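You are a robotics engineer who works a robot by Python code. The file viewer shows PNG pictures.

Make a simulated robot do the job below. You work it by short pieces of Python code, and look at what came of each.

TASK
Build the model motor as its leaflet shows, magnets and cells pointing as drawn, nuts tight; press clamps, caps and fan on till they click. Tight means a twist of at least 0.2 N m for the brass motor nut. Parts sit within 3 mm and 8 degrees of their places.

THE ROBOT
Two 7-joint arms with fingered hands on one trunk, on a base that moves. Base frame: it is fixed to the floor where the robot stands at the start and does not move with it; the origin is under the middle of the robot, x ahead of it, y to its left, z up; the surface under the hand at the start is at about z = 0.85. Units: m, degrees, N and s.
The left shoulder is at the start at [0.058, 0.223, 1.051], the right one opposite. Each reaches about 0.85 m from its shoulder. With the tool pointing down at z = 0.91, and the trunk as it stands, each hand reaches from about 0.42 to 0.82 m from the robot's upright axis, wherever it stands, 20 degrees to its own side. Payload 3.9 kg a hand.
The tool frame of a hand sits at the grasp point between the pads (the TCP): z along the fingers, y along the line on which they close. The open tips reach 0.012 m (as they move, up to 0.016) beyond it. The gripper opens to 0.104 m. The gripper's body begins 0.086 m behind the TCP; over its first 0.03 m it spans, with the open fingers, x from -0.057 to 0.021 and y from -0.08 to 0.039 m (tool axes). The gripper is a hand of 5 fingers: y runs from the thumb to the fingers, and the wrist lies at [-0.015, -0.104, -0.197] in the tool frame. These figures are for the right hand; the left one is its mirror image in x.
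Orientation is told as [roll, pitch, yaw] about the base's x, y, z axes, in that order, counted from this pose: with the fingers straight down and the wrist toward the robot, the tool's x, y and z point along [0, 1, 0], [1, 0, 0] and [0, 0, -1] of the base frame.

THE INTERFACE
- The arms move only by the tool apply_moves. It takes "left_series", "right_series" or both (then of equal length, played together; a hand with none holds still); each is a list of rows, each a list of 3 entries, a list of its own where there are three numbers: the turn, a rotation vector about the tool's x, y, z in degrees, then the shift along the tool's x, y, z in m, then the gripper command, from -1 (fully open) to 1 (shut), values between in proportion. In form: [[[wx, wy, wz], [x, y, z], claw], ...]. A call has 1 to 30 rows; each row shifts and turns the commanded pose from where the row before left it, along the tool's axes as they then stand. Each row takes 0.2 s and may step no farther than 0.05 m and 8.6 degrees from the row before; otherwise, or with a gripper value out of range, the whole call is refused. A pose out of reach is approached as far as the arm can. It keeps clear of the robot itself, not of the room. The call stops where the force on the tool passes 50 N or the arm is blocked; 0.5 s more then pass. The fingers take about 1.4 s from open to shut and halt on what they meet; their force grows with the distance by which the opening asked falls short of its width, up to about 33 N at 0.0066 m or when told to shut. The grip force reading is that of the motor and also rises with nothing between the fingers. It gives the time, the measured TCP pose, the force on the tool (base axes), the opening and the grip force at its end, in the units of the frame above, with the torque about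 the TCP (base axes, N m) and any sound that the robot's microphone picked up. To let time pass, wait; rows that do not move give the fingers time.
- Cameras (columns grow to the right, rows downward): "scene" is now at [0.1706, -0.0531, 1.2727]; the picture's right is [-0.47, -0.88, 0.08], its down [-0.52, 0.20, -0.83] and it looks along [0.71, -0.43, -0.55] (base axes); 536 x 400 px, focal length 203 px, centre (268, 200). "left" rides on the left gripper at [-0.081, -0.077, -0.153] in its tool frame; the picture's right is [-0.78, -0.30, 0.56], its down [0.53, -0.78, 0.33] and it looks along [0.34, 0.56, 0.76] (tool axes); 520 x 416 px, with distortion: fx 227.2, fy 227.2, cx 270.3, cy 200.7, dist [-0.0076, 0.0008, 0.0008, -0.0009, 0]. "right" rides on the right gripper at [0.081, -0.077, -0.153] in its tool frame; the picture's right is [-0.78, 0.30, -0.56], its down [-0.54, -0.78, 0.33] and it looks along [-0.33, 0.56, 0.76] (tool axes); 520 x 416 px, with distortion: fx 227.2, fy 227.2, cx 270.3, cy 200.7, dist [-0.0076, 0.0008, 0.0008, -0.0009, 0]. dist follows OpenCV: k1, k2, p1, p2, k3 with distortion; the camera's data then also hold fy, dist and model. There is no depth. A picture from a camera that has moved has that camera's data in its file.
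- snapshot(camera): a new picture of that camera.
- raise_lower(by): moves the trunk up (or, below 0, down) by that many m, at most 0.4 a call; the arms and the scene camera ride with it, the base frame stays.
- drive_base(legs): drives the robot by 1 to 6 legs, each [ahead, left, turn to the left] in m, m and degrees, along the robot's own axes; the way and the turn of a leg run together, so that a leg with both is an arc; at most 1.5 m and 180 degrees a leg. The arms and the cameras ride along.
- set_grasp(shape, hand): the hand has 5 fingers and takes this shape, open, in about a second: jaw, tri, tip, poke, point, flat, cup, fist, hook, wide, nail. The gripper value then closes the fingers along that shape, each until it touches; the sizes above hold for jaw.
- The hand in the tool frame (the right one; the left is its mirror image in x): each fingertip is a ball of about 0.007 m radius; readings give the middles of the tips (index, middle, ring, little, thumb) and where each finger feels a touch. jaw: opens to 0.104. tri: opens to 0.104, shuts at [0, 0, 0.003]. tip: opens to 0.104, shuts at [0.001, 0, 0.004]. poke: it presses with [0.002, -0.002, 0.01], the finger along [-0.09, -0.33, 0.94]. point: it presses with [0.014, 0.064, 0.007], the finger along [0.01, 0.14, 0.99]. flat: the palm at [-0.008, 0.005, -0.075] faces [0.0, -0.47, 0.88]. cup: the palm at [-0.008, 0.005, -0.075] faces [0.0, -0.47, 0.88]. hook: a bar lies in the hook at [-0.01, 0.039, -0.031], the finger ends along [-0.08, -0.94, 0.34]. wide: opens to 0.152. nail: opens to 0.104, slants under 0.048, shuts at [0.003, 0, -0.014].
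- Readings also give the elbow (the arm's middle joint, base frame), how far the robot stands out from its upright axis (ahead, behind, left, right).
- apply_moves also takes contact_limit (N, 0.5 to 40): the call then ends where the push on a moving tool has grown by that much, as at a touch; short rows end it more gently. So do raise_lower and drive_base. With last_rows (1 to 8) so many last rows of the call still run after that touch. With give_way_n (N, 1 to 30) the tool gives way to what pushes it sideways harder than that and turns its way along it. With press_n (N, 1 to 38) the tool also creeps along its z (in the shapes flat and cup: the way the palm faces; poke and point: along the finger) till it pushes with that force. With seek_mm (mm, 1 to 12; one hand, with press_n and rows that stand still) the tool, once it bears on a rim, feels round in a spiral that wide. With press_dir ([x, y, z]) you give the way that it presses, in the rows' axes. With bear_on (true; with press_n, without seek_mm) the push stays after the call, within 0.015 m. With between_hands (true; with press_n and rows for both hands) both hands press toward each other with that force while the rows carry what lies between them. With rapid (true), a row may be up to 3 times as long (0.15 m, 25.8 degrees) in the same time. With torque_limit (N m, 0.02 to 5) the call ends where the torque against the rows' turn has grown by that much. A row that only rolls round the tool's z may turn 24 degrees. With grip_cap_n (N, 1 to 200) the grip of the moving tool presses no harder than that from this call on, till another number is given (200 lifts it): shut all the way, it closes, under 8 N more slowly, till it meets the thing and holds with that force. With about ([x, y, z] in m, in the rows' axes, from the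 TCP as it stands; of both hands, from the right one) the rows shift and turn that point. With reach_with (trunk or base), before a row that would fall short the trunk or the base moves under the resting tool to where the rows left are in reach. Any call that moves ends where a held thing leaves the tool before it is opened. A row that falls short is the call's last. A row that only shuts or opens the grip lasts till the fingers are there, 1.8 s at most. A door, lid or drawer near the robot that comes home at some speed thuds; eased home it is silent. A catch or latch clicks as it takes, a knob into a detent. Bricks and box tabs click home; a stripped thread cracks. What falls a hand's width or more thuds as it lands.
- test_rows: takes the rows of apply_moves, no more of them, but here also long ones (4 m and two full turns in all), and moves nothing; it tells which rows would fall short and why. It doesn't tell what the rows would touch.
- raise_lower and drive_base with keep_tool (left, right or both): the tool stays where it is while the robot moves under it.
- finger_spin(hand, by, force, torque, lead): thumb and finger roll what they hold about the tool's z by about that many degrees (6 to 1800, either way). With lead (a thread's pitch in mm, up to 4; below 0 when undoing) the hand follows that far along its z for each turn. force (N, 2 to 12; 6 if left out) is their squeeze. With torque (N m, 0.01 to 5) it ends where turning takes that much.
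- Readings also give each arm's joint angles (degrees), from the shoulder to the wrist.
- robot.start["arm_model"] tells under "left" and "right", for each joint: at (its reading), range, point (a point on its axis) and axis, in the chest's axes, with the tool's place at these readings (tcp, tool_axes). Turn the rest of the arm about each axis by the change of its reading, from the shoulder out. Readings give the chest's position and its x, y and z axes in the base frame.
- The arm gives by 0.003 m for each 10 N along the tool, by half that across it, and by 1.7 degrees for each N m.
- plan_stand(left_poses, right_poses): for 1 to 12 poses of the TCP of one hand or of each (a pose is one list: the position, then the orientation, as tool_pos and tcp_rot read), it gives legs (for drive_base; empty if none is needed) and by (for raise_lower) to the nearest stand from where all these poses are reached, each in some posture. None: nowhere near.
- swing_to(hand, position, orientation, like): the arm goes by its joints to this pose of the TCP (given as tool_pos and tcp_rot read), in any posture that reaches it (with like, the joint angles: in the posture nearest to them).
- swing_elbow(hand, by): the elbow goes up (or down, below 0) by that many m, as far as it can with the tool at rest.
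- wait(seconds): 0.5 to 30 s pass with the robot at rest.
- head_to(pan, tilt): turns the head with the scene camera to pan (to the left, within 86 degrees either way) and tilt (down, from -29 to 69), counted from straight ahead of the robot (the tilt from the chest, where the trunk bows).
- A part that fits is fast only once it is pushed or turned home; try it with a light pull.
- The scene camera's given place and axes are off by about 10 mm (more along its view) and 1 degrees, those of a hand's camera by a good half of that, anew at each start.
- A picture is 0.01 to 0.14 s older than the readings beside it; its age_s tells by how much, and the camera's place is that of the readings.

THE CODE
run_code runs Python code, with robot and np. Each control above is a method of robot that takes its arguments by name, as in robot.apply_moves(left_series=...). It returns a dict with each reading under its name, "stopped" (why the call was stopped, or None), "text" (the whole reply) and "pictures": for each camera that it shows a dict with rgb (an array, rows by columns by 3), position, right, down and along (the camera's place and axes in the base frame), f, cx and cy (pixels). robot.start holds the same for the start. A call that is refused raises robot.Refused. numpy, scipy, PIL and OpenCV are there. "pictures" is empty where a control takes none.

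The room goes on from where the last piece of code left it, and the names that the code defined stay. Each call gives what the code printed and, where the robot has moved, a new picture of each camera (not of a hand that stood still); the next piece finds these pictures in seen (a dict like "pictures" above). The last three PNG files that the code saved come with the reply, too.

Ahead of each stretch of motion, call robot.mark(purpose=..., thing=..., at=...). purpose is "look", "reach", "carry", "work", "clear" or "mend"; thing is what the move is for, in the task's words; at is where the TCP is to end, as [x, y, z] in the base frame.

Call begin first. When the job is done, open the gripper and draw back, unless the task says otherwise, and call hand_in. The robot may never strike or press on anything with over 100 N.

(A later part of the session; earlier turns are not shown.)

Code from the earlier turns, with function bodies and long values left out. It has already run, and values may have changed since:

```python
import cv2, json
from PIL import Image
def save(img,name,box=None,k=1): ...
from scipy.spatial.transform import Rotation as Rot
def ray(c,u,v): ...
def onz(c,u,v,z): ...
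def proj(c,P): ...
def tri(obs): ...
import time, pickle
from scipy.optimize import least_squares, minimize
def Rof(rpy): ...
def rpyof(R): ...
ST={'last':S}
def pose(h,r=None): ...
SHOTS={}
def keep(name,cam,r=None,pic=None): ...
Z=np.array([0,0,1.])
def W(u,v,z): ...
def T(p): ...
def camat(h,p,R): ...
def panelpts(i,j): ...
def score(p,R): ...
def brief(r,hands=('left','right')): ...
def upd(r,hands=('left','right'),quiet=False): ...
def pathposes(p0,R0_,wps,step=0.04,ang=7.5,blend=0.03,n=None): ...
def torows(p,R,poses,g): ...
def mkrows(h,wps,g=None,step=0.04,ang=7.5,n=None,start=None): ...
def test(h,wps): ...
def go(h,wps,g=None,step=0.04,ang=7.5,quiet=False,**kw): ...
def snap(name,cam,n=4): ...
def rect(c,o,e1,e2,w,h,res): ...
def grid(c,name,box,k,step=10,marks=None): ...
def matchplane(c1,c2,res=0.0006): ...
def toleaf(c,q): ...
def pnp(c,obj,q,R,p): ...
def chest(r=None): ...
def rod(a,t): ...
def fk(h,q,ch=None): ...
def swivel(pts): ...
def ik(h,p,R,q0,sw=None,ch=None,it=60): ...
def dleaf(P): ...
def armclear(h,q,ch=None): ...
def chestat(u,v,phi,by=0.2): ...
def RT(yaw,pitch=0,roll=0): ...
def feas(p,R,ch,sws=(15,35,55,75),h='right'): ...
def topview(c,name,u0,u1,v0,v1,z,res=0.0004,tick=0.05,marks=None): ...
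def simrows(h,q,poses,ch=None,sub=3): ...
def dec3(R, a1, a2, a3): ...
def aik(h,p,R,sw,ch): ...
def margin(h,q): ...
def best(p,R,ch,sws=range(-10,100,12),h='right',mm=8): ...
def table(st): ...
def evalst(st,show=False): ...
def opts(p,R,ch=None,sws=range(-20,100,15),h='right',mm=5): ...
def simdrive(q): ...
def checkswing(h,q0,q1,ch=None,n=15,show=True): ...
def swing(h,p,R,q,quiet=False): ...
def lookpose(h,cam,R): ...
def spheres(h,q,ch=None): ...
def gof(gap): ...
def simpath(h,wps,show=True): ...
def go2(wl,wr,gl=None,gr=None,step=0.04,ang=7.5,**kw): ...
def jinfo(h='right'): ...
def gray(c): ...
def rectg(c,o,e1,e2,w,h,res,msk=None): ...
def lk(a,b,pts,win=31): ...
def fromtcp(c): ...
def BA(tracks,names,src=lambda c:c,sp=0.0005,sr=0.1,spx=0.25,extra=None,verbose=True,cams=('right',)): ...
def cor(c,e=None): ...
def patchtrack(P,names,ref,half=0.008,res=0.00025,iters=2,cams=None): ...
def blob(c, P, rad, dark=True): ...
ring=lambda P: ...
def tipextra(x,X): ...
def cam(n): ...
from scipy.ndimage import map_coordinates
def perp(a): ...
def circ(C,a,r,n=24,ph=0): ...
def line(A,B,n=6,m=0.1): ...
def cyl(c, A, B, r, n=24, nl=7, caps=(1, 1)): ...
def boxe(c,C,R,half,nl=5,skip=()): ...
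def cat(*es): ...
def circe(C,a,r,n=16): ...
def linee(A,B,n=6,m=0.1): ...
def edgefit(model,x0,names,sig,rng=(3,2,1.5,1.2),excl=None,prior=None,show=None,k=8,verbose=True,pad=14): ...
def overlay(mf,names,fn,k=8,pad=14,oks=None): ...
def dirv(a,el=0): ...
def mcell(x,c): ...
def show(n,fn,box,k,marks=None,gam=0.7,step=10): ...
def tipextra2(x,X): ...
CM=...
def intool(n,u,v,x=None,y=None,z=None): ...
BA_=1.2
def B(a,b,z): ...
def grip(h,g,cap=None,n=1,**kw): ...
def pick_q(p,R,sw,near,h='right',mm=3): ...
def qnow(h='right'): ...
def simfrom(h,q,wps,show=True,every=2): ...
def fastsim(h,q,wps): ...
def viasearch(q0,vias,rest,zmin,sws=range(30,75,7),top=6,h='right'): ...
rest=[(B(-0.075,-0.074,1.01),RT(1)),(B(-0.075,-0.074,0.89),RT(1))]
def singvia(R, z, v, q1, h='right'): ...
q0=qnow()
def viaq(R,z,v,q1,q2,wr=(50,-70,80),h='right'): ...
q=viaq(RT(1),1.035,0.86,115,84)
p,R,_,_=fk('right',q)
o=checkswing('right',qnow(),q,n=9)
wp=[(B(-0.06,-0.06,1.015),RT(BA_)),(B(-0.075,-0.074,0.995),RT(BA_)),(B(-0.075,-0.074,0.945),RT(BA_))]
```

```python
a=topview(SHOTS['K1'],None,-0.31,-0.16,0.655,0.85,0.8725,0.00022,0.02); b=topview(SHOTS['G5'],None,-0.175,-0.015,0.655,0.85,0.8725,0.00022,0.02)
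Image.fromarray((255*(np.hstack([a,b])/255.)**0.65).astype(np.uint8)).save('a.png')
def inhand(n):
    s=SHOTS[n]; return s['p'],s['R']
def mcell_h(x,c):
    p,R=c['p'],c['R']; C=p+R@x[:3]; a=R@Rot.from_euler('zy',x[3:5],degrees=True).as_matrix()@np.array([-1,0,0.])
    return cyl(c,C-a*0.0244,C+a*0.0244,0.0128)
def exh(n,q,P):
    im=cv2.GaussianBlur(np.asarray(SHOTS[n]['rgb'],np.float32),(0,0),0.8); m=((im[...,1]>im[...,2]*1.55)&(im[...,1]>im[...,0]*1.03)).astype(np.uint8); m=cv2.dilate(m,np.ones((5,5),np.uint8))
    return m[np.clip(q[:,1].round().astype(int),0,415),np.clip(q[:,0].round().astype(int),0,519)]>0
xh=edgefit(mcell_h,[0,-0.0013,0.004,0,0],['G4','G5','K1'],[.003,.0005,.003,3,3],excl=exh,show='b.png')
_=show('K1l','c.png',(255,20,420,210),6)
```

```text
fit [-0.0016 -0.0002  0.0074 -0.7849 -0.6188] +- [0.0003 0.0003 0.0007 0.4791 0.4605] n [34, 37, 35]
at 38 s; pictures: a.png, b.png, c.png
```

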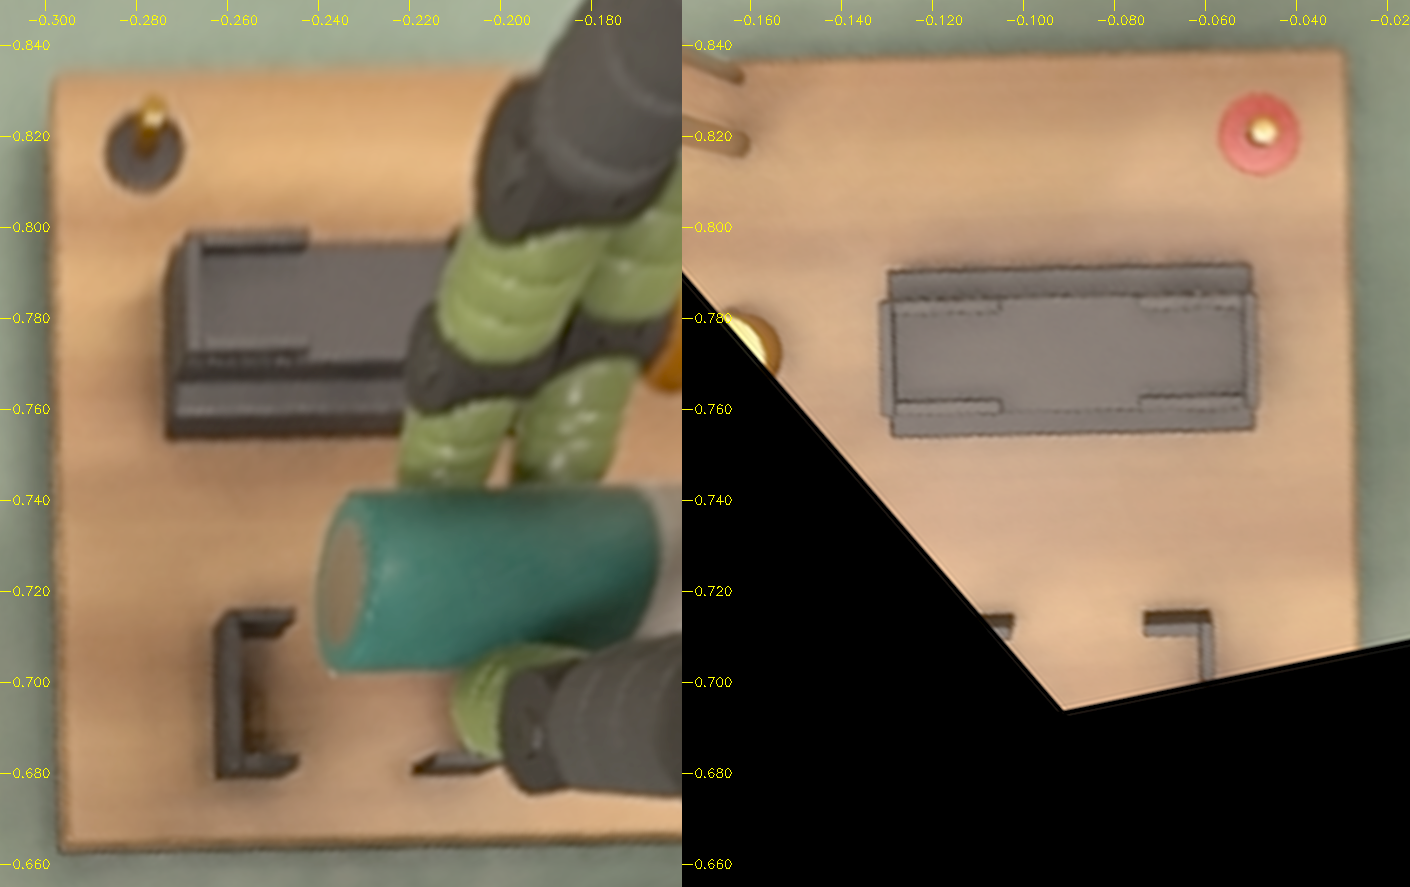

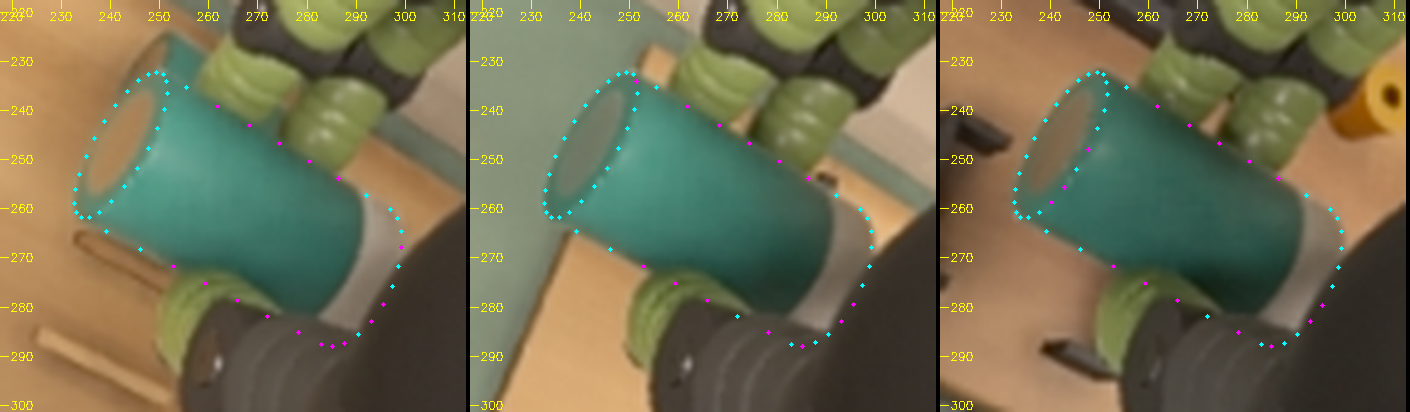

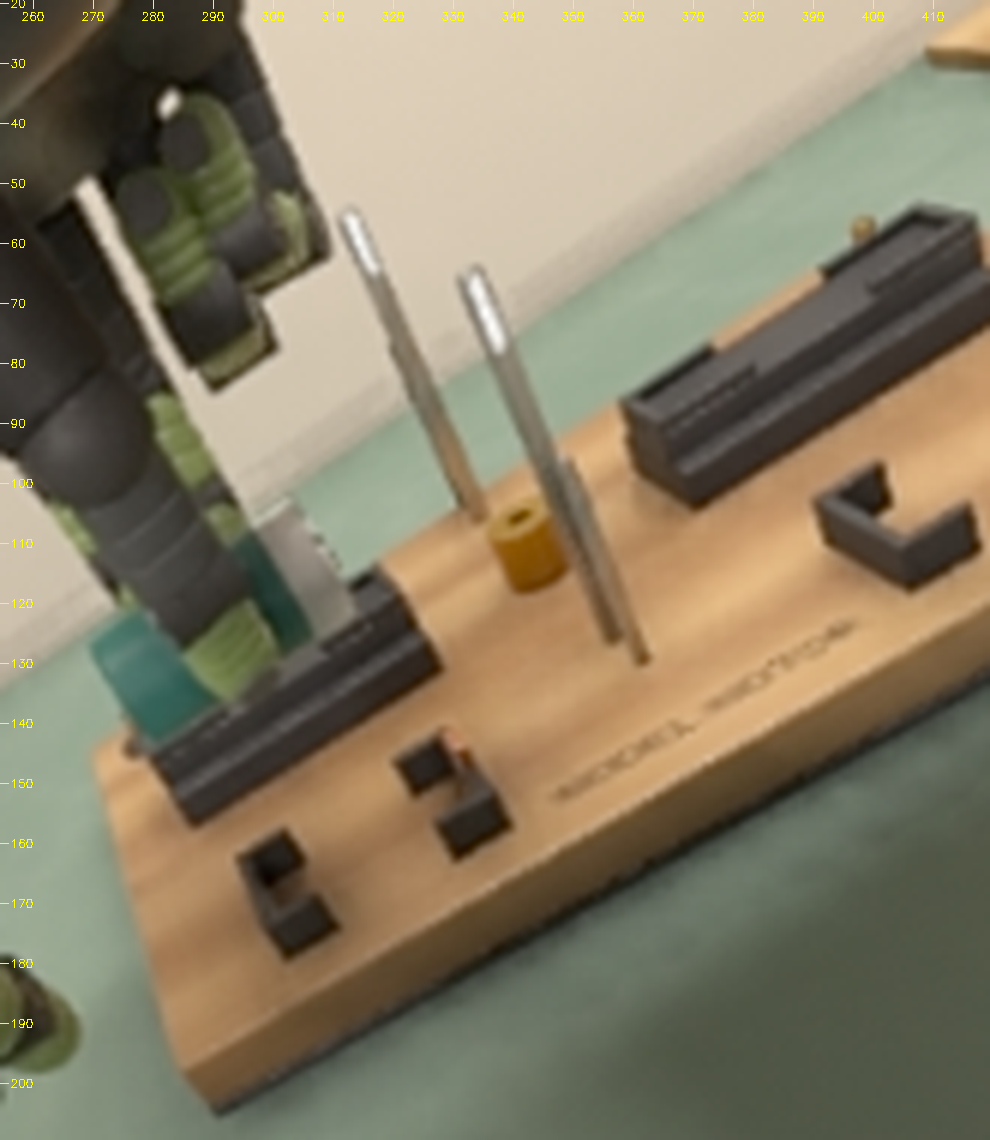

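```python
def hitbox(o,P,C,R,half,eps=0.0004):
    ol=(o-C)@R; d=(P-o)@R; h=np.array(half)-eps
    with np.errstate(all='ignore'): t1=(-h-ol)/d; t2=(h-ol)/d
    tn=np.minimum(t1,t2).max(1); tf=np.maximum(t1,t2).min(1); return (tn<tf)&(tn<0.999)&(tf>0)
def hitcaps(o,P,A,B_,r):
    out=np.zeros(len(P),bool); d=P-o; L=np.linalg.norm(d,axis=1); dn=d/L[:,None]
    for t in np.linspace(0,1,max(2,int(np.linalg.norm(B_-A)/(0.5*r))+1)):
        C=A+(B_-A)*t-o; s=dn@C; out|=(s>0)&(s<L+r)&(C@C-s*s<r*r)
    return out
def hitcyl(o,P,A,h,r,eps=0.0004):
    d=P-o; w=(o-A)[:2]; a=(d[:,:2]**2).sum(1); b=d[:,:2]@w; c_=w@w-(r-eps)**2; D=b*b-a*c_; sq=np.sqrt(np.maximum(D,0))
    t1=(-b-sq)/a; t2=(-b+sq)/a; z1=(A[2]+eps-o[2])/d[:,2]; z2=(A[2]+h-eps-o[2])/d[:,2]
    tn=np.maximum(t1,np.minimum(z1,z2)); tf=np.minimum(t2,np.maximum(z1,z2)); return (D>0)&(tn<tf)&(tn<0.999)&(tf>0)
def handcaps(p,R,tips,sx=1):
    t=np.array(tips); out=[]; f=lambda *a:p+R@np.array(a)
    for i in range(4):
        x,y,z=t[i]
        if z>-0.035: ch=[f(x,y,z),f(x,y+0.011,z-0.009),f(x,max(y+0.017,0.04),z-0.03),f(x,0.033,-0.072)]
        else: ch=[f(x,y,z),f(x,y+0.008,z+0.018),f(x,0.026,-0.04),f(x,0.03,-0.072)]
        out+=[(ch[k],ch[k+1],0.0095+0.001*k) for k in range(3)]
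    x,y,z=t[4]; ch=[f(x,y,z),f(x,y-0.008,z-0.013),f(x,y-0.010,z-0.045),f(0,-0.028,-0.075)]
    out+=[(ch[k],ch[k+1],rr) for k,rr in enumerate((0.0105,0.012,0.018))]
    out+=[(f(-0.012*sx,0.015,-0.085),f(-0.015*sx,-0.05,-0.14),0.033),(f(-0.035*sx,0.015,-0.085),f(-0.02*sx,-0.1,-0.2),0.03)]
    return out
_keep=keep
def keep(name,cam,r=None,pic=None):
    c=_keep(name,cam,r,pic); r=r or ST['last']; r=r if 'right_tool_pos' in r else ST['last']; c['rh']=(*pose('right',r),r['right_fingertips']); c['held']=list(HELD); c['placed']=list(PLACED); return c
HELD=[]; PLACED=[]
SHOTS['K1l']['rh']=(SHOTS['K1']['p'],SHOTS['K1']['R'],SHOTS['K1']['tips'])
for n in ('K1','G5','K1l'): SHOTS[n]['held']=[(np.array([-0.013,-0.001,0.005]),np.array([0.013,-0.001,0.005]),0.019)]
def handocc(n,P):
    s=SHOTS[n]; c=cam(n); o=c['position']; out=np.zeros(len(P),bool); caps=[]
    if s['cam']=='right': rh=(s['p'],s['R'],s['tips'])
    else: rh=s.get('rh')
    if rh:
        caps+=handcaps(*rh); caps+=[(rh[0]+rh[1]@a,rh[0]+rh[1]@b,r) for a,b,r in s.get('held',[])]
    if s['cam']=='left': caps+=handcaps(s['p'],s['R'],s['tips'],-1)
    for A,B_,r in caps: out|=hitcaps(o,P,A,B_,r)
    return out
BN='u v z ang A B0 B1 ca cb hl hw tip hb wt ma ml mw mh uw ul fh lh lt iw il sb sr sh pb pr ph br bh ta tb tr th'.split()
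BP=dict(zip(BN,[-0.1625,0.772,0.8725,1.1,0.135,-0.106,0.065,0.0735,-0.0745,0.0287,0.0168,0.0143,0.009,0.003,0.0735,0.0385,0.0175,0.008,0.012,0.0385,0.017,0.020,0.0145,0.009,0.0356,0.046,0.0028,0.091,0.061,0.0018,0.052,0.008,0.017,0.115,0.046,0.009,0.012]))
def baseprims(P):
    R=np.stack([dirv(P['ang']),dirv(P['ang']+90),Z],1); O=W(P['u'],P['v'],P['z']); bx=[]; cy=[]
    def bb(a0,a1,b0,b1,z0,z1): bx.append((O+R@np.array([a0+a1,b0+b1,z0+z1])/2,R,np.abs([a1-a0,b1-b0,z1-z0])/2))
    for s in (1,-1):
        for e in (1,-1):
            a=s*P['ca']; bb(a+e*P['hl'],a+e*(P['hl']-P['wt']),P['cb']-P['hw'],P['cb']+P['hw'],0,P['hb'])
            for f in (1,-1): bb(a+e*P['hl'],a+e*P['tip'],P['cb']+f*P['hw'],P['cb']+f*(P['hw']-P['wt']),0,P['hb'])
            a=s*P['ma']; bb(a+e*P['ul'],a+e*P['il'],-P['uw'],P['uw'],P['fh']-0.002,P['lh'])
            for f in (1,-1): bb(a+e*P['ul'],a+e*P['lt'],f*P['uw'],f*P['iw'],P['fh']-0.002,P['lh'])
        a=s*P['ma']; bb(a-P['ml'],a+P['ml'],-P['mw'],P['mw'],0,P['mh']); bb(a-P['ul'],a+P['ul'],-P['uw'],P['uw'],0,P['fh'])
        cy+=[(O+R@[0,s*P['sb'],0],P['sh'],P['sr']),(O+R@[0,s*P['pb'],0],P['ph'],P['pr']),(O+R@[s*P['ta'],P['tb'],0],P['th'],0.0025)]
    cy.append((O,P['bh'],P['br'])); return O,R,bx,cy
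def basemodel(P,c):
    O,R,bx,cy=baseprims(P); f=lambda a,b,z=0:O+R@np.array([a,b,z]); cs=[f(-P['A'],P['B0']),f(P['A'],P['B0']),f(P['A'],P['B1']),f(-P['A'],P['B1'])]
    es=[linee(cs[k],cs[(k+1)%4],22 if k%2==0 else 14,0.03) for k in range(4)]
    es+=[boxe(c,*b,nl=7 if max(b[2])>0.03 else 3) for b in bx]; es+=[cyl(c,A,A+Z*h,r,n=12 if r>0.005 else 6,nl=8 if h>0.03 else 2) for A,h,r in cy]
    es+=[circe(f(s*P['ta'],P['tb']),Z,P['tr'],14) for s in (1,-1)]
    return cat(*es)
def basevis(P,n):
    c=cam(n); X,Tn,vis=basemodel(P,c); O,R,bx,cy=baseprims(P); o=c['position']; vis=vis.copy(); cnt=np.zeros(len(X))
    for b in bx: vis&=~hitbox(o,X,*b); cnt+=(np.abs((X-b[0])@b[1])<b[2]+0.0002).all(1)
    vis&=cnt<2
    for A,h,r in cy: vis&=~hitcyl(o,X,A,h,r)
    for kind,*a in SHOTS[n].get('placed',[]): vis&=~(hitbox(o,X,*a,eps=-0.001) if kind=='box' else hitcyl(o,X,*a,eps=-0.001))
    q=proj(c,X); return vis&~handocc(n,X)&((X-o)@c['along']>0.03)&(q>3).all(1)&(q[:,0]<516)&(q[:,1]<412)
def measure(c,X,Tn,R_):
    from scipy.ndimage import spline_filter
    if '_sp' not in SHOTS_SP.setdefault(id(c['rgb']),{}): SHOTS_SP[id(c['rgb'])]['_sp']=[spline_filter(np.sqrt(np.asarray(c['rgb'],float)[...,k]+4),3) for k in range(3)]
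    im=SHOTS_SP[id(c['rgb'])]['_sp']
    q=proj(c,X); d=proj(c,X+1e-4*Tn)-q; d/=np.linalg.norm(d,axis=1)[:,None]+1e-12; nr=np.c_[-d[:,1],d[:,0]]; ts=np.arange(-R_-.5,R_+.51,0.125); prof=0
    for al in (-0.6,0,0.6):
        S_=q[:,None]+nr[:,None]*ts[None,:,None]+al*d[:,None]; prof=prof+np.stack([map_coordinates(im[ch],[S_[...,1],S_[...,0]],order=3,mode='nearest',prefilter=False) for ch in range(3)],-1)/3
    g=np.linalg.norm(prof[:,8:]-prof[:,:-8],axis=2); tt=ts[4:-4]; j=(g*np.exp(-0.5*(tt/(1.3*R_))**2)).argmax(1)
    j=np.array([max(0,a-3)+g[i,max(0,a-3):a+4].argmax() for i,a in enumerate(j)]); gs=g[np.arange(len(j)),j]
    return (j>0)&(j<len(tt)-1)&(gs>0.35),q+nr*tt[j][:,None],nr,np.minimum(gs/1.5,1)
SHOTS_SP={}
def moved(c,d):
    c=dict(c); Rd=Rot.from_rotvec(d[:3]).as_matrix()
    if 'p' in c:
        c['position']=c['p']+Rd@(c['position']-c['p'])+d[3:]; c['p']=c['p']+d[3:]; c['R']=Rd@c['R']
    else: c['position']=c['position']+d[3:]
    for k in ('right','down','along'): c[k]=Rd@c[k]
    return c
rob=lambda r:np.sign(r)*np.sqrt(np.log1p(r*r))
def fitbase(names,free,fitmount=False,rng=(2.5,1.6,1.2,1.0)):
    x0=np.array([BP[k] for k in free]); sg=np.array([1.0 if k=='ang' else 0.003 if k in 'uvz' else 0.0015 for k in free]); nf=len(free)
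    x=np.r_[x0,np.zeros(6*len(names))]; c0={n:cor(SHOTS[n]) for n in names}
    for R_ in rng:
        P=dict(BP); P.update(zip(free,x[:nf])); obs=[]
        for i,n in enumerate(names):
            CM[n]=moved(c0[n],x[nf+6*i:nf+6*i+6]); X,Tn,_=basemodel(P,CM[n]); vis=basevis(P,n); ok,e,nr,w=measure(CM[n],X,Tn,R_); obs.append((vis&ok,e,nr,w))
        cache={}
        def f(y):
            P=dict(BP); P.update(zip(free,y[:nf])); o=[]
            for i,n in enumerate(names):
                key=(n,y[:nf].tobytes())
                if key not in cache: cache[key]=basemodel(P,c0[n])[0]
                ok,e,nr,w=obs[i]; o.append(0.5*rob((((proj(moved(c0[n],y[nf+6*i:nf+6*i+6]),cache[key][ok])-e[ok])*nr[ok]).sum(1)*w[ok])/0.3))
            D=y[nf:].reshape(-1,6); return np.concatenate(o+[(y[:nf]-x0)/sg,D[:,:3].ravel()/np.radians(0.08),D[:,3:].ravel()/0.0004])
        x=least_squares(f,x,x_scale=np.r_[sg*0.2,np.full(6*len(names),3e-4)],max_nfev=6).x
    BP.update(zip(free,x[:nf]))
    for i,n in enumerate(names):
        d=x[nf+6*i:nf+6*i+6]; CM[n]=moved(c0[n],d); print('  ',n,np.degrees(d[:3]).round(2),(1e3*T(d[3:])).round(2),int(obs[i][0].sum()))
    print({k:round(BP[k],4) for k in free})
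def showbase(n,fn,box,k=5):
    c=cam(n); X,_,_=basemodel(BP,c); q=proj(c,X[basevis(BP,n)]); im=show(n,None,box,k)
    for p in q: cv2.circle(im,(int(round((p[0]-box[0]+.5)*k-.5)),int(round((p[1]-box[1]+.5)*k-.5))),1,(0,255,255),-1)
    if fn: Image.fromarray(im).save(fn)
    return im
_bx=boxe
def boxe(c,C,R,half,nl=5,skip=()):
    o=c['position'];P=[];Tn=[];vis=[]
    for k in range(3):
        i,j=[(1,2),(0,2),(0,1)][k]; nn=nl if k==int(np.argmax(half)) else max(2,nl//2); t=np.linspace(-0.75,0.75,nn)[:,None]
        for si in (1,-1):
            for sj in (1,-1):
                m=C+R[:,i]*si*half[i]+R[:,j]*sj*half[j]; P.append(m+t*R[:,k]*half[k]); Tn.append(np.tile(R[:,k],(nn,1)))
                vis.append(np.full(nn,((o-m)@R[:,i]*si>0 or (o-m)@R[:,j]*sj>0) and (k,si,sj) not in skip))
    return np.vstack(P),np.vstack(Tn),np.concatenate(vis)
t0=time.time(); VN=['K1','G5','M1','s_left','s_right']
fitbase(VN,['u','v','z','ang','A','B0','B1'],rng=(2.5,1.5)); fitbase(VN,BN); print(time.time()-t0)
_=showbase('M1','a.png',(265,45,500,210),6); _=showbase('G5','b.png',(0,190,180,416),5); _=showbase('K1','c.png',(150,140,370,370),5)
```

```text
K1 [-0.03  0.03  0.01] [ 0.19  0.35 -0.32] 162
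   G5 [-0.01  0.    0.01] [ 0.13  0.02 -0.02] 191
   M1 [-0.04  0.03 -0.03] [-0.41 -0.35  0.17] 433
   s_left [-0.04 -0.04  0.05] [ 0.01 -0.1   0.17] 469
   s_right [-0.03 -0.03 -0.02] [0.08 0.07 0.01] 473
{'u': np.float64(-0.1621), 'v': np.float64(0.7723), 'z': np.float64(0.8726), 'ang': np.float64(1.1224), 'A': np.float64(0.1343), 'B0': np.float64(-0.107), 'B1': np.float64(0.0635)}
   K1 [-0.02  0.04  0.02] [ 0.33 -0.07 -0.28] 170
   G5 [0.01 0.02 0.  ] [ 0.11  0.01 -0.05] 195
   M1 [-0.01  0.04 -0.02] [-0.28 -0.05  0.01] 453
   s_left [-0.06 -0.06  0.05] [-0.19  0.03  0.22] 498
   s_right [-0.03 -0.05 -0.02] [0.03 0.08 0.1 ] 486
{'u': np.float64(-0.1621), 'v': np.float64(0.7723), 'z': np.float64(0.8727), 'ang': np.float64(1.0974), 'A': np.float64(0.1342), 'B0': np.float64(-0.1068), 'B1': np.float64(0.0635), 'ca': np.float64(0.073), 'cb': np.float64(-0.0752), 'hl': np.float64(0.029), 'hw': np.float64(0.0165), 'tip': np.float64(0.0144), 'hb': np.float64(0.0105), 'wt': np.float64(0.0022), 'ma': np.float64(0.073), 'ml': np.float64(0.0385), 'mw': np.float64(0.018), 'mh': np.float64(0.0101), 'uw': np.float64(0.0114), 'ul': np.float64(0.0387), 'fh': np.float64(0.0185), 'lh': np.float64(0.0222), 'lt': np.float64(0.0142), 'iw': np.float64(0.0112), 'il': np.float64(0.0386), 'sb': np.float64(0.0459), 'sr': np.float64(0.0028), 'sh': np.float64(0.0903), 'pb': np.float64(0.0609), 'pr': np.float64(0.0019), 'ph': np.float64(0.0519), 'br': np.float64(0.009), 'bh': np.float64(0.0162), 'ta': np.float64(0.115), 'tb': np.float64(0.0458), 'tr': np.float64(0.0089), 'th': np.float64(0.011)}
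78.49489903450012
at 38 s; pictures: a.png, b.png, c.png
```

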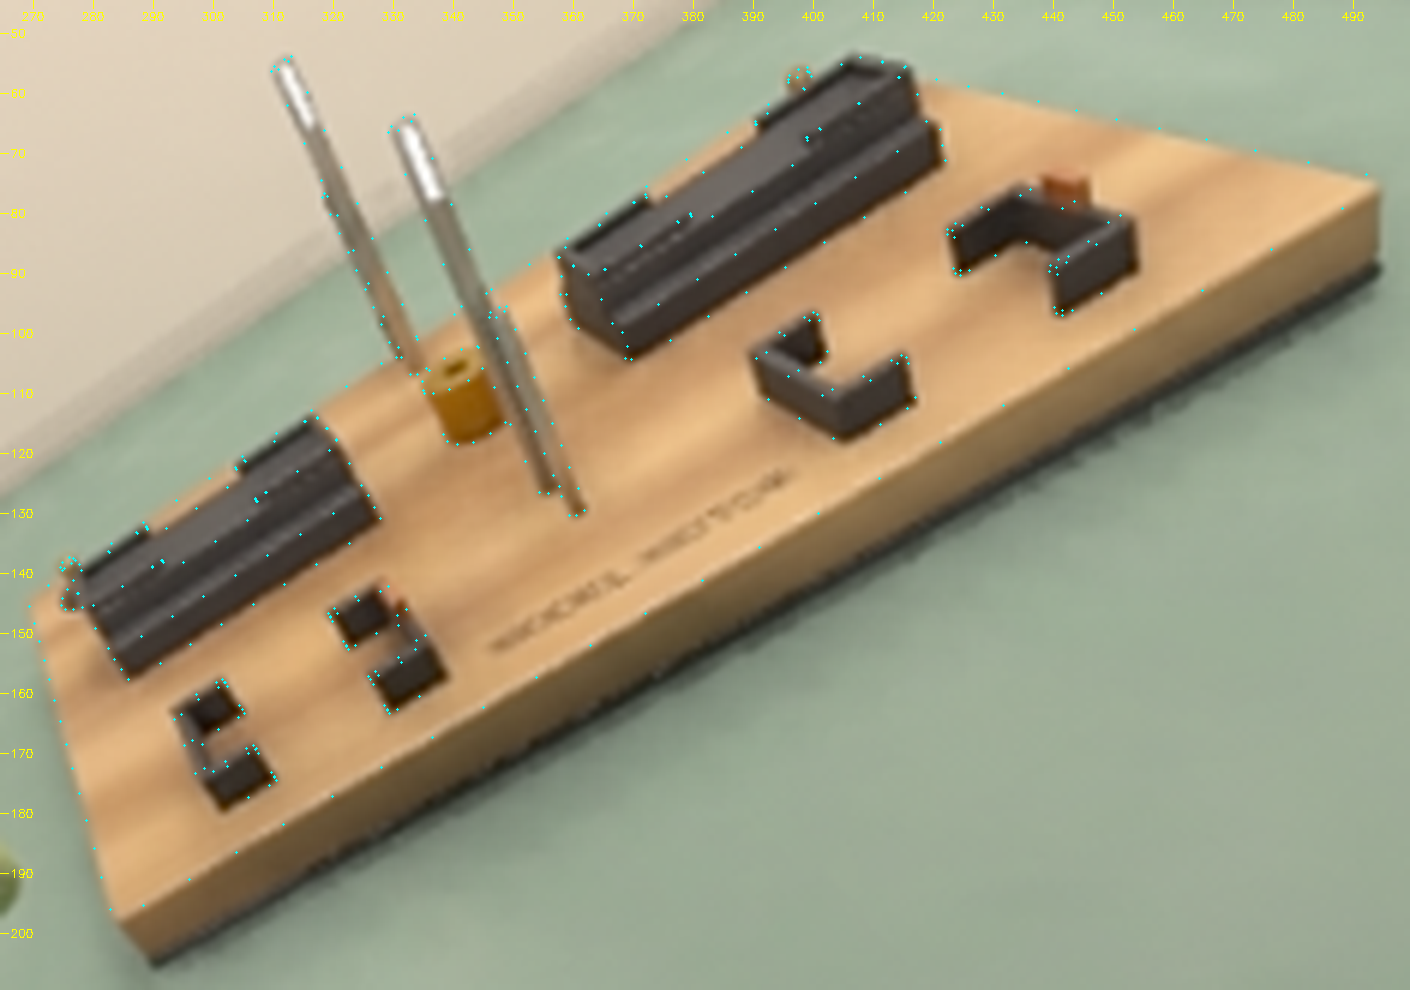

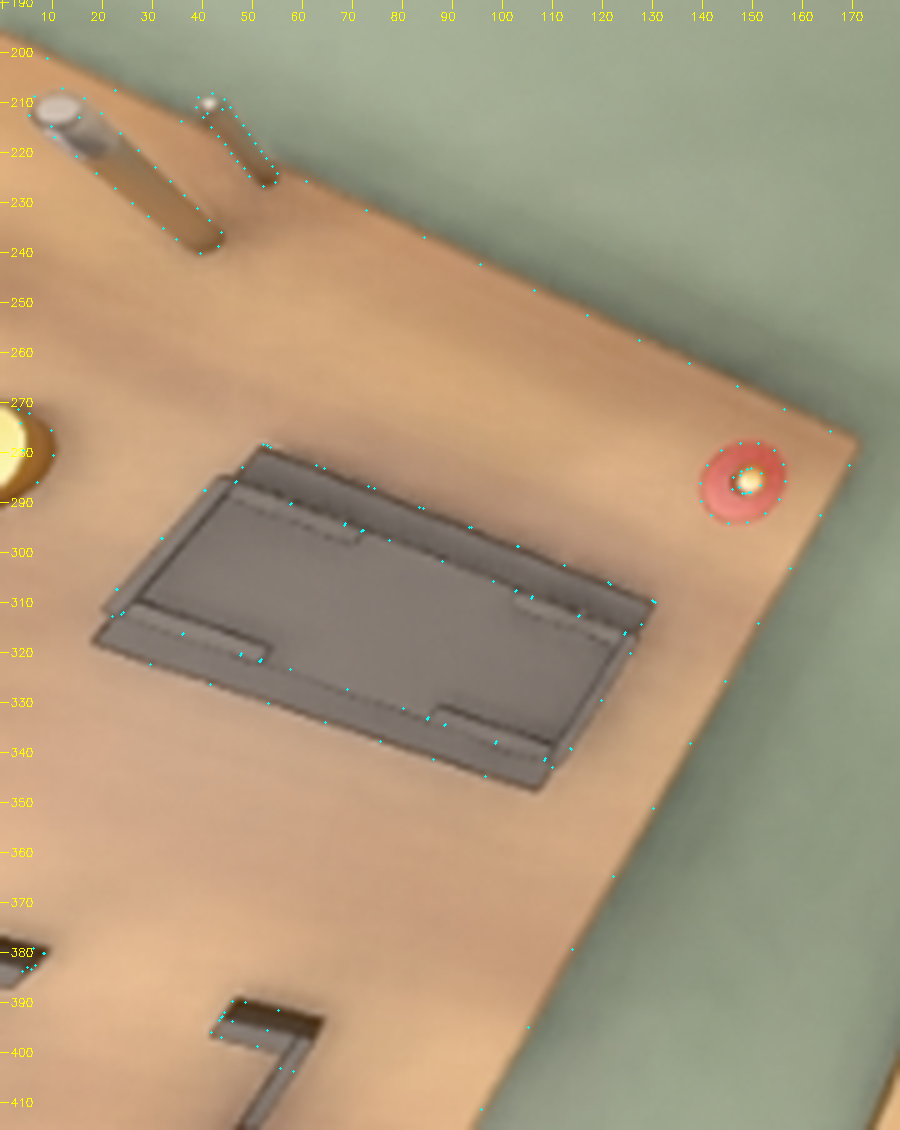

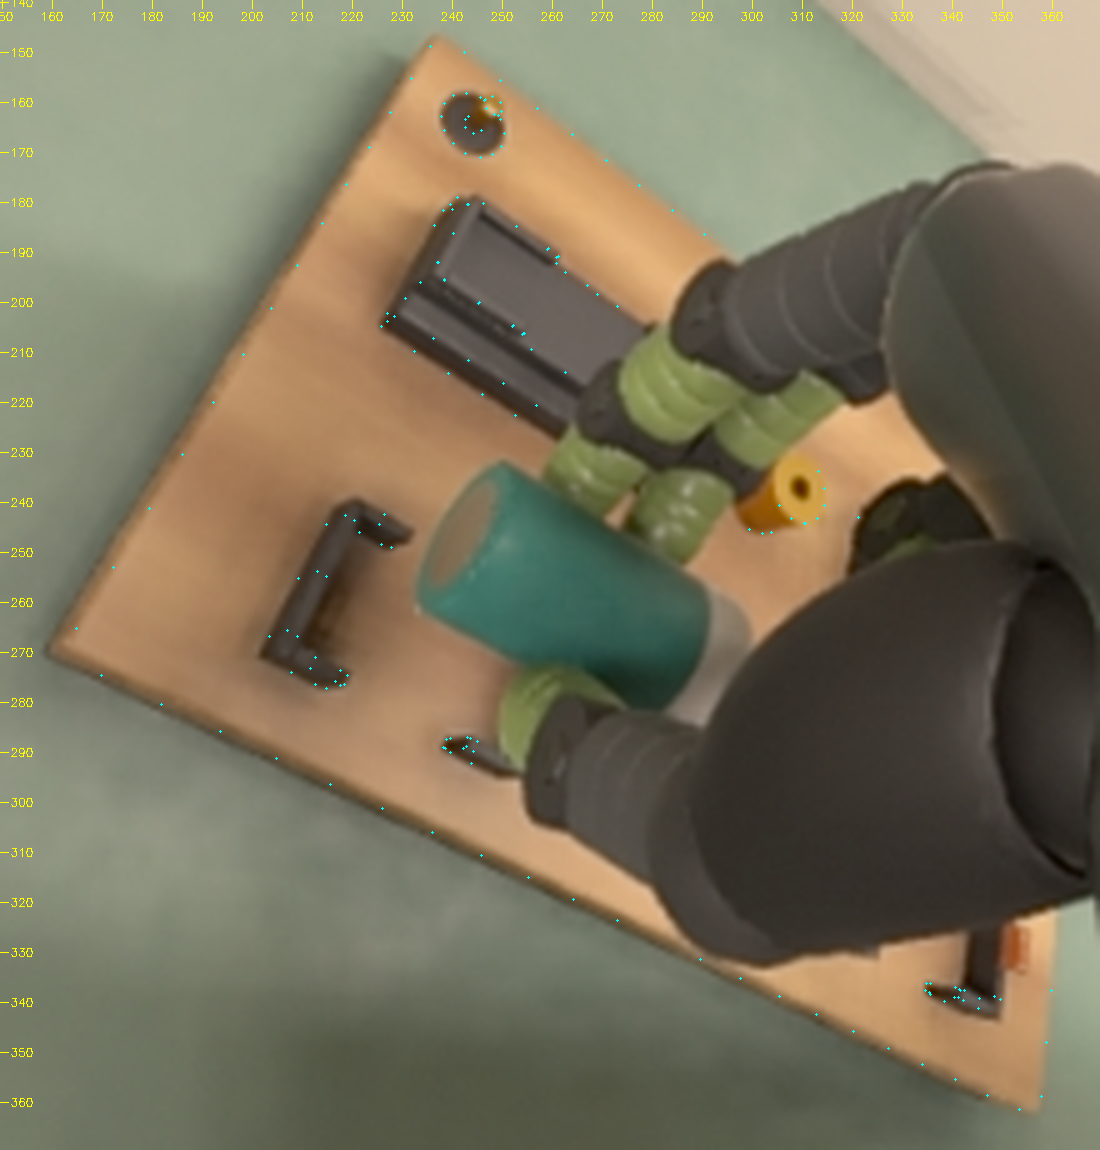

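```python
BP.update(ca=0.073,cb=-0.075,ma=0.073,iw=0.009,il=0.036,uw=0.0115,ul=0.0385,sb=0.046,pb=0.061,tb=0.046,wt=0.0025)
BA_=BP['ang']; BC=np.array([BP['u'],BP['v']]); ZB=BP['z']
def Bi(p): d=np.array(p)-W(BP['u'],BP['v'],BP['z']); return np.array([d@dirv(BP['ang']),d@dirv(BP['ang']+90),d[2]])
def Bb(a,b,h): return W(BP['u'],BP['v'],BP['z']+h)+dirv(BP['ang'])*a+dirv(BP['ang']+90)*b
def locate(n,rng=(2.5,1.5,1.0),sp=0.0006,sr=0.1,verbose=True):
    c0=cor(SHOTS[n]); d=np.zeros(6); CM[n]=c0; vis=basevis(BP,n); X,Tn,_=basemodel(BP,c0); X,Tn=X[vis],Tn[vis]
    for R_ in rng:
        ok,e,nr,w=measure(moved(c0,d),X,Tn,R_)
        f=lambda y:np.r_[0.5*rob(((proj(moved(c0,y),X[ok])-e[ok])*nr[ok]).sum(1)*w[ok]/0.3),y[:3]/np.radians(sr),y[3:]/sp]
        s=least_squares(f,d,x_scale=3e-4,max_nfev=10); d=s.x
    CM[n]=moved(c0,d); r=((proj(CM[n],X[ok])-e[ok])*nr[ok]).sum(1)
    if verbose: print('  locate',n,'rot',np.degrees(d[:3]).round(2),'shift mm',(1e3*T(d[3:])).round(2),'n',int(ok.sum()),'med|r|',np.median(np.abs(r)).round(2))
    return CM[n]
def exo(n,q,P):
    s=SHOTS[n]; h=s['held']; s['held']=[]; o=handocc(n,P); s['held']=h; return o
locate('K1'); locate('K1l')
HP_={}
def mcell_h(x,c,ref='K1'):
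    p,R=cam(ref)['p'],cam(ref)['R']; C=p+R@x[:3]; a=R@Rot.from_euler('zy',x[3:5],degrees=True).as_matrix()@np.array([-1,0,0.])
    return cyl(c,C-a*0.0244,C+a*0.0244,0.0128)
xh=edgefit(mcell_h,[0,-0.0013,0.005,0,0],['K1','K1l'],[.003,.0005,.003,3,3],excl=exo,show='b.png')
print(Bi(cam('K1')['p']+cam('K1')['R']@xh[:3]))
```

```text
locate K1 rot [-0.03  0.04  0.02] shift mm [ 0.44  0.04 -0.5 ] n 165 med|r| 0.24
  locate K1l rot [-0.05 -0.01 -0.  ] shift mm [-0.7   0.48  0.55] n 379 med|r| 0.23
fit [-0.0006 -0.0014  0.0049  1.5961 -2.0957] +- [0.0002 0.0003 0.0004 0.8263 0.7474] n [26, 31]
[-0.075  -0.0766  0.0694]
at 38 s; pictures: b.png
```

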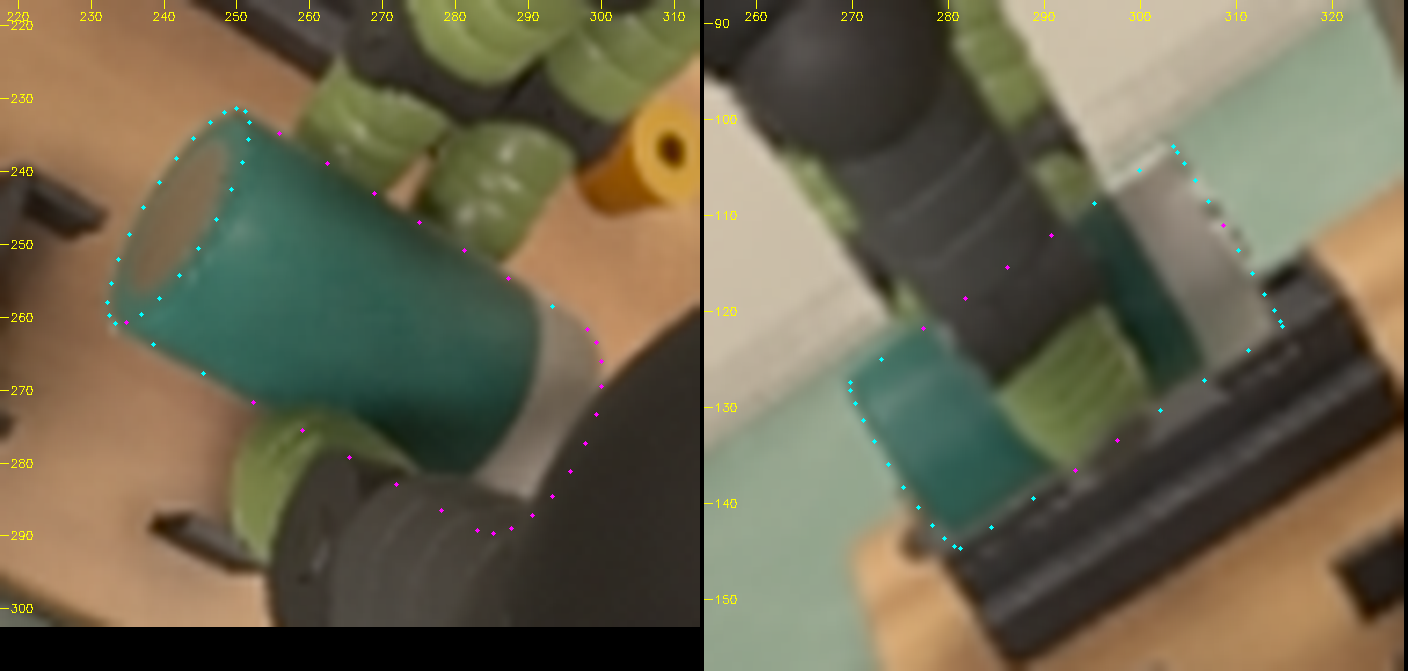

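```python
def rel(dps,R=None,h='right',**kw):
    p,R_=pose(h); dps=np.atleast_2d(dps); return go(h,[(p+d,R_ if R is None else R) for d in dps],**kw)
xh=np.array([-0.0002,-0.0017,0.004,0.5,-1.0])
cur=cam('K1')['p']+cam('K1')['R']@xh[:3]; tgt=Bb(-0.0735,-0.075,0.028)
r=rel(tgt-cur,RT(BA_),step=0.02); jinfo()
HELD[:]=[(np.array([-0.013,-0.001,0.004]),np.array([0.013,-0.001,0.004]),0.019)]
def look(n,left=True):
    snap(n,'right'); locate(n)
    if left: snap(n+'l','left'); locate(n+'l')
look('K2')
xh=edgefit(lambda x,c:mcell_h(x,c,'K2'),xh,['K2','K2l'],[.003,.0005,.003,3,3],excl=exo,show='b.png')
print(Bi(cam('K2')['p']+cam('K2')['R']@xh[:3]))
```

```text
t 39.1 stopped: None
  right uvz [-0.2322  0.6984  0.9043] xyz [ 0.7355 -0.0258  0.9043] rpy [-0.1, 0.0, -19.3] F [-0.4, 0.8, -0.7] Tq [-0.02, -0.02, -0.02] gap 0.0188 gf 10.4
   > right_touch: [[0.0085, 0.0108, 0.0035], [-0.0098, 0.0108, 0.0043], -, -, [0.0016, -0.0131, 0.0033]]
   > right joints allow a turn about the tool's z of: [70.0, -70.0]
  joints [88.2, 37.6, -115.5, 81.4, 56.0, -77.6, 117.9] sw 70 clear 70 tips [[0.0096, 0.0158, 0.0039], [-0.0092, 0.0157, 0.0037], [-0.0245, -0.0051, -0.0645], [-0.0374, -0.0063, -0.0699], [0.0013, -0.0197, 0.0031]] trunk [-0.37, 0.021]
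  locate K2 rot [-0.01 -0.01  0.01] shift mm [-1.34  0.14 -0.8 ] n 138 med|r| 0.24
  locate K2l rot [-0.04 -0.01 -0.01] shift mm [-0.63  0.39  0.56] n 348 med|r| 0.24
fit [ 0.0002 -0.0017  0.0032 -1.9117 -0.8412] +- [0.0002 0.0003 0.0005 0.7034 0.8118] n [30, 25]
[-0.0731 -0.0741  0.0276]
at 39 s; pictures: scene, right, b.png
```

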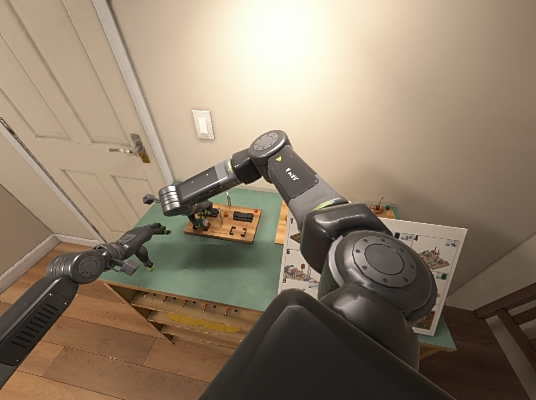

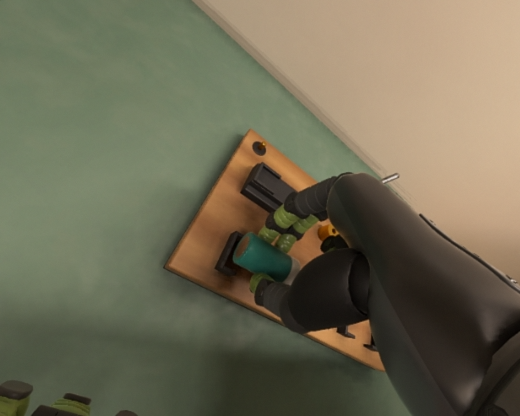

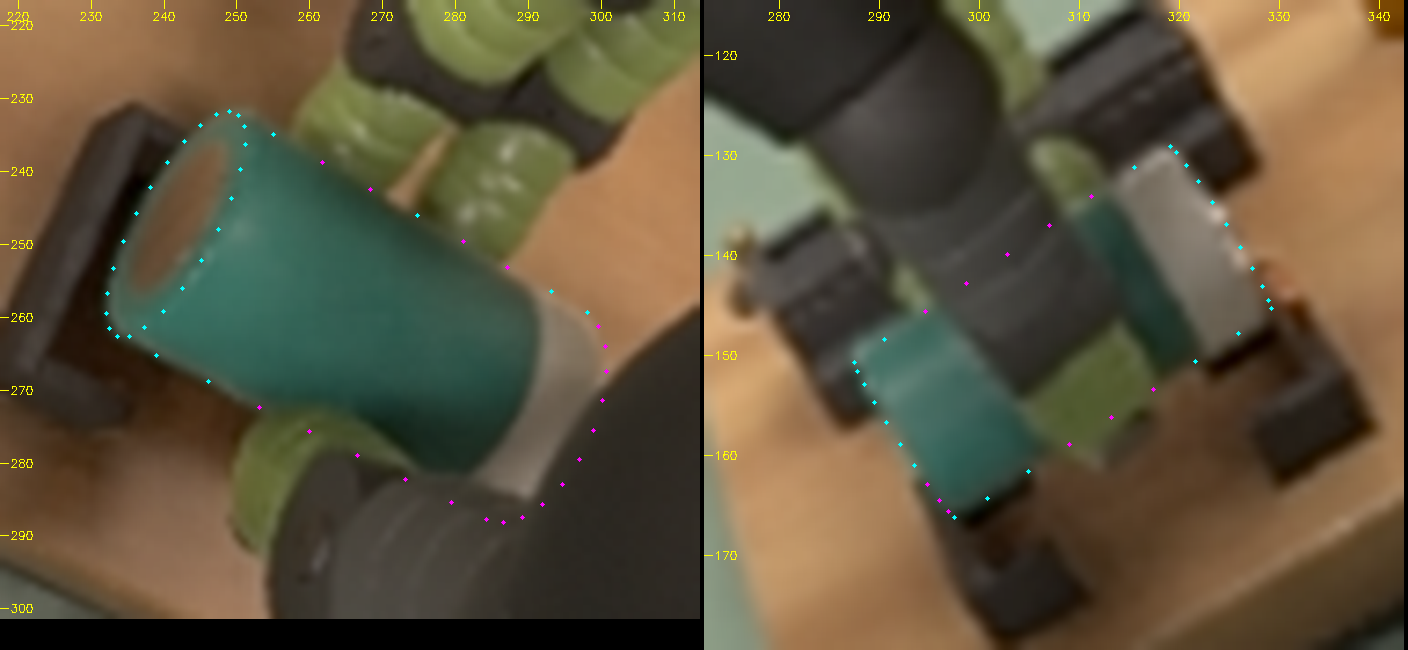

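```python
def dB(a,b,h): return (dirv(BP['ang'])*a+dirv(BP['ang']+90)*b+Z*h)*1e-3
r=rel([dB(-0.4,-0.8,-3),dB(-0.4,-0.8,-17.5)],step=0.004,contact_limit=4); jinfo()
look('K3')
xh=edgefit(lambda x,c:mcell_h(x,c,'K3'),xh,['K3','K3l'],[.003,.0005,.003,3,3],excl=exo,show='b.png')
print(Bi(cam('K3')['p']+cam('K3')['R']@xh[:3]))
```

```text
t 40.6 stopped: None
  right uvz [-0.2329  0.6974  0.8885] xyz [ 0.7348 -0.0248  0.8885] rpy [-0.1, -0.1, -19.3] F [1.1, -0.4, 3.3] Tq [0.0, -0.02, -0.04] gap 0.0191 gf 9.7
   > right_touch: [[0.0098, 0.0123, 0.0051], [-0.0102, 0.0121, 0.0033], -, -, [0.0011, -0.0139, 0.0026]]
   > right joints allow a turn about the tool's z of: [70.0, -70.0]
  joints [86.2, 36.9, -115.5, 79.8, 54.9, -76.3, 118.6] sw 69 clear 63 tips [[0.0096, 0.0158, 0.0039], [-0.0092, 0.0157, 0.0037], [-0.0245, -0.0051, -0.0645], [-0.0374, -0.0063, -0.0699], [0.0013, -0.0197, 0.0031]] trunk [-0.37, 0.021]
  locate K3 rot [-0.04 -0.    0.07] shift mm [-0.62  0.55 -0.44] n 118 med|r| 0.29
  locate K3l rot [-0.03  0.02  0.03] shift mm [-0.5   0.48  0.51] n 301 med|r| 0.24
fit [-0.0003 -0.0016  0.0029  0.6789 -1.3493] +- [0.0003 0.0004 0.0006 0.7548 0.9605] n [26, 27]
[-0.0725 -0.0746  0.0125]
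at 41 s; pictures: scene, right, b.png
```

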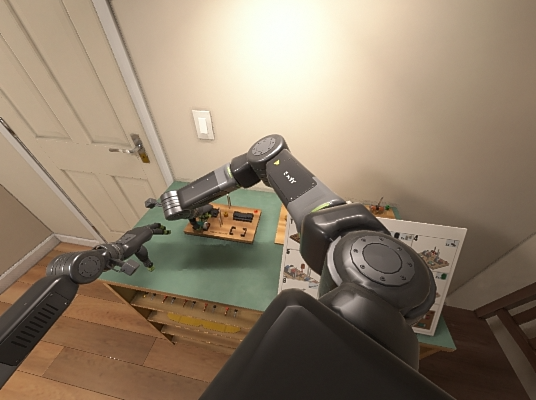

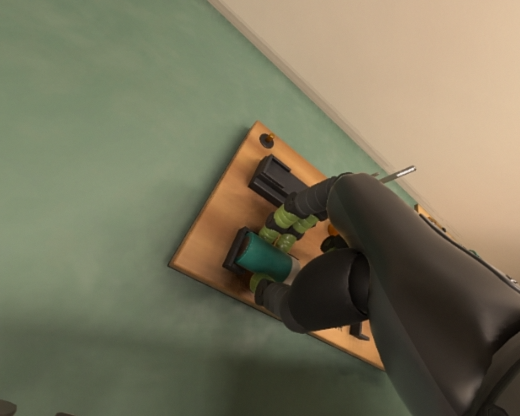

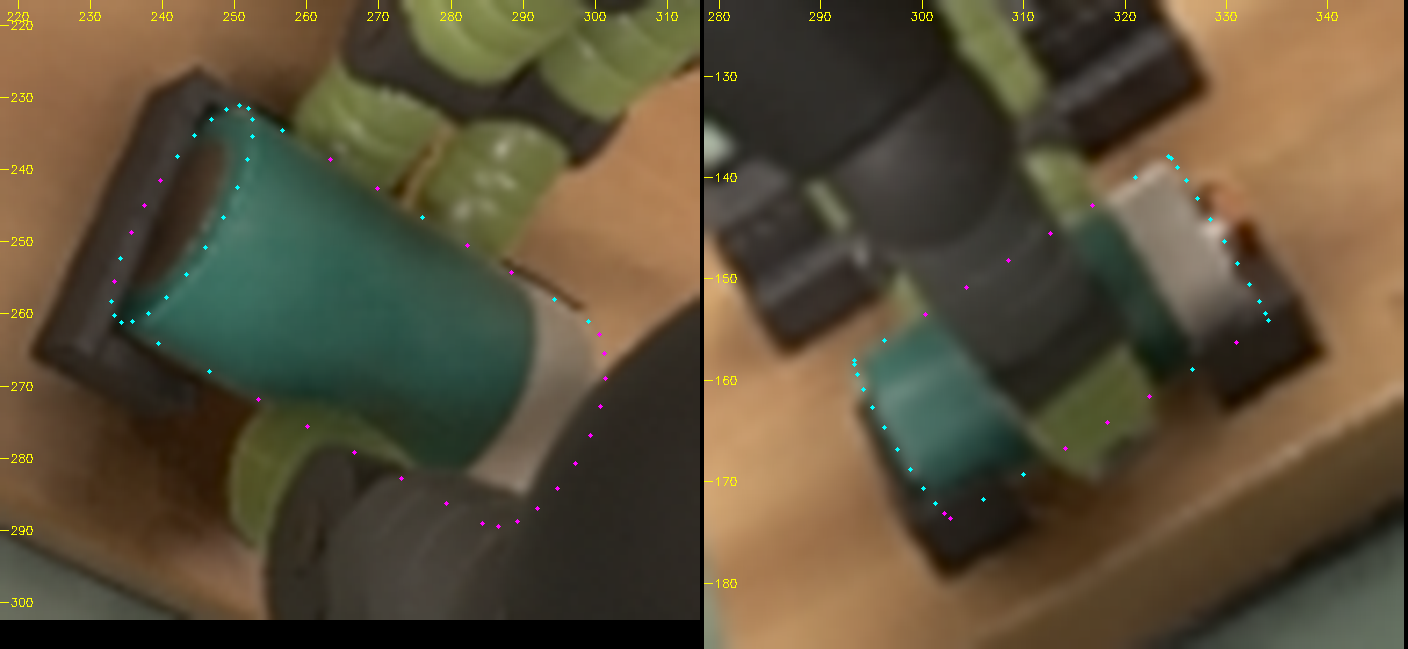

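```python
a=show('M1',None,(150,0,220,50),10); b=show('s_left',None,(165,0,235,50),10); c=show('H1l',None,(215,45,285,95),10); d=show('P2l',None,(390,40,460,90),10)
Image.fromarray(np.vstack([np.hstack([a,b]),np.hstack([c,d])])).save('a.png')
p0=pose('right')[0]
wp=[(p0+Z*0.07,RT(1)),(B(-0.05,-0.05,1.005),RT(1)),(W(0.0,0.85,1.005),RT(1)),(W(0.2,0.93,0.96),RT(1)),(W(0.24,0.943,0.91),RT(1)),(W(0.24,0.943,0.874),RT(1))]
qs=simfrom('right',qnow(),wp,every=3)
qs2=simfrom('right',qs[-1],[(W(0.235,0.935,0.95),RT(1)),(W(0.0,0.84,0.99),RT(1)),(Bb(0.073,-0.075,0.09),RT(1)),(Bb(0.073,-0.075,0.016),RT(1))],every=3)
```

```text
[-0.2326  0.697   0.9117] [  89.   38. -115.   82.   56.  -78.  118.] sw 70 clear 72
   [-0.2022  0.7268  1.005 ] [  99.   47. -113.   90.   60.  -84.  110.] sw 74 clear 108
   [-0.1015  0.7882  1.005 ] [ 103.   66. -116.  100.   55.  -80.  102.] sw 76 clear 96
   [-0.0008  0.8495  1.005 ] [ 106.   84. -117.  101.   52.  -74.   88.] sw 81 clear 89
   [0.1063 0.8925 0.9811] [ 106.   99. -117.   98.   50.  -64.   74.] sw 83 clear 67
   [0.2091 0.933  0.9486] [ 104.  107. -119.   88.   54.  -51.   59.] sw 81 clear 51
   [0.24  0.943 0.874] [ 104.  102. -135.   78.   54.  -34.   66.] sw 65 clear 41
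   err 0.0001 min clear 41 min margin 12 end [ 104.  102. -135.   78.   54.  -34.   66.] sw 65
   [0.2386 0.9407 0.8955] [ 104.  105. -129.   80.   55.  -39.   62.] sw 71 clear 41
   [0.1809 0.9131 0.9592] [ 104.  107. -117.   94.   51.  -56.   65.] sw 83 clear 53
   [0.073  0.8695 0.9776] [ 105.   95. -119.  102.   48.  -67.   81.] sw 82 clear 74
   [-0.0199  0.808   0.9838] [ 104.   80. -119.  107.   49.  -76.   98.] sw 78 clear 67
   [-0.0812  0.7091  0.9647] [  99.   66. -119.  114.   50.  -85.  118.] sw 74 clear 57
   [-0.0877  0.6987  0.8887] [  90.   60. -122.  109.   44.  -79.  127.] sw 68 clear 21
   err 0.0001 min clear 21 min margin 18 end [  90.   60. -122.  109.   44.  -79.  127.] sw 68
at 41 s; pictures: a.png
```

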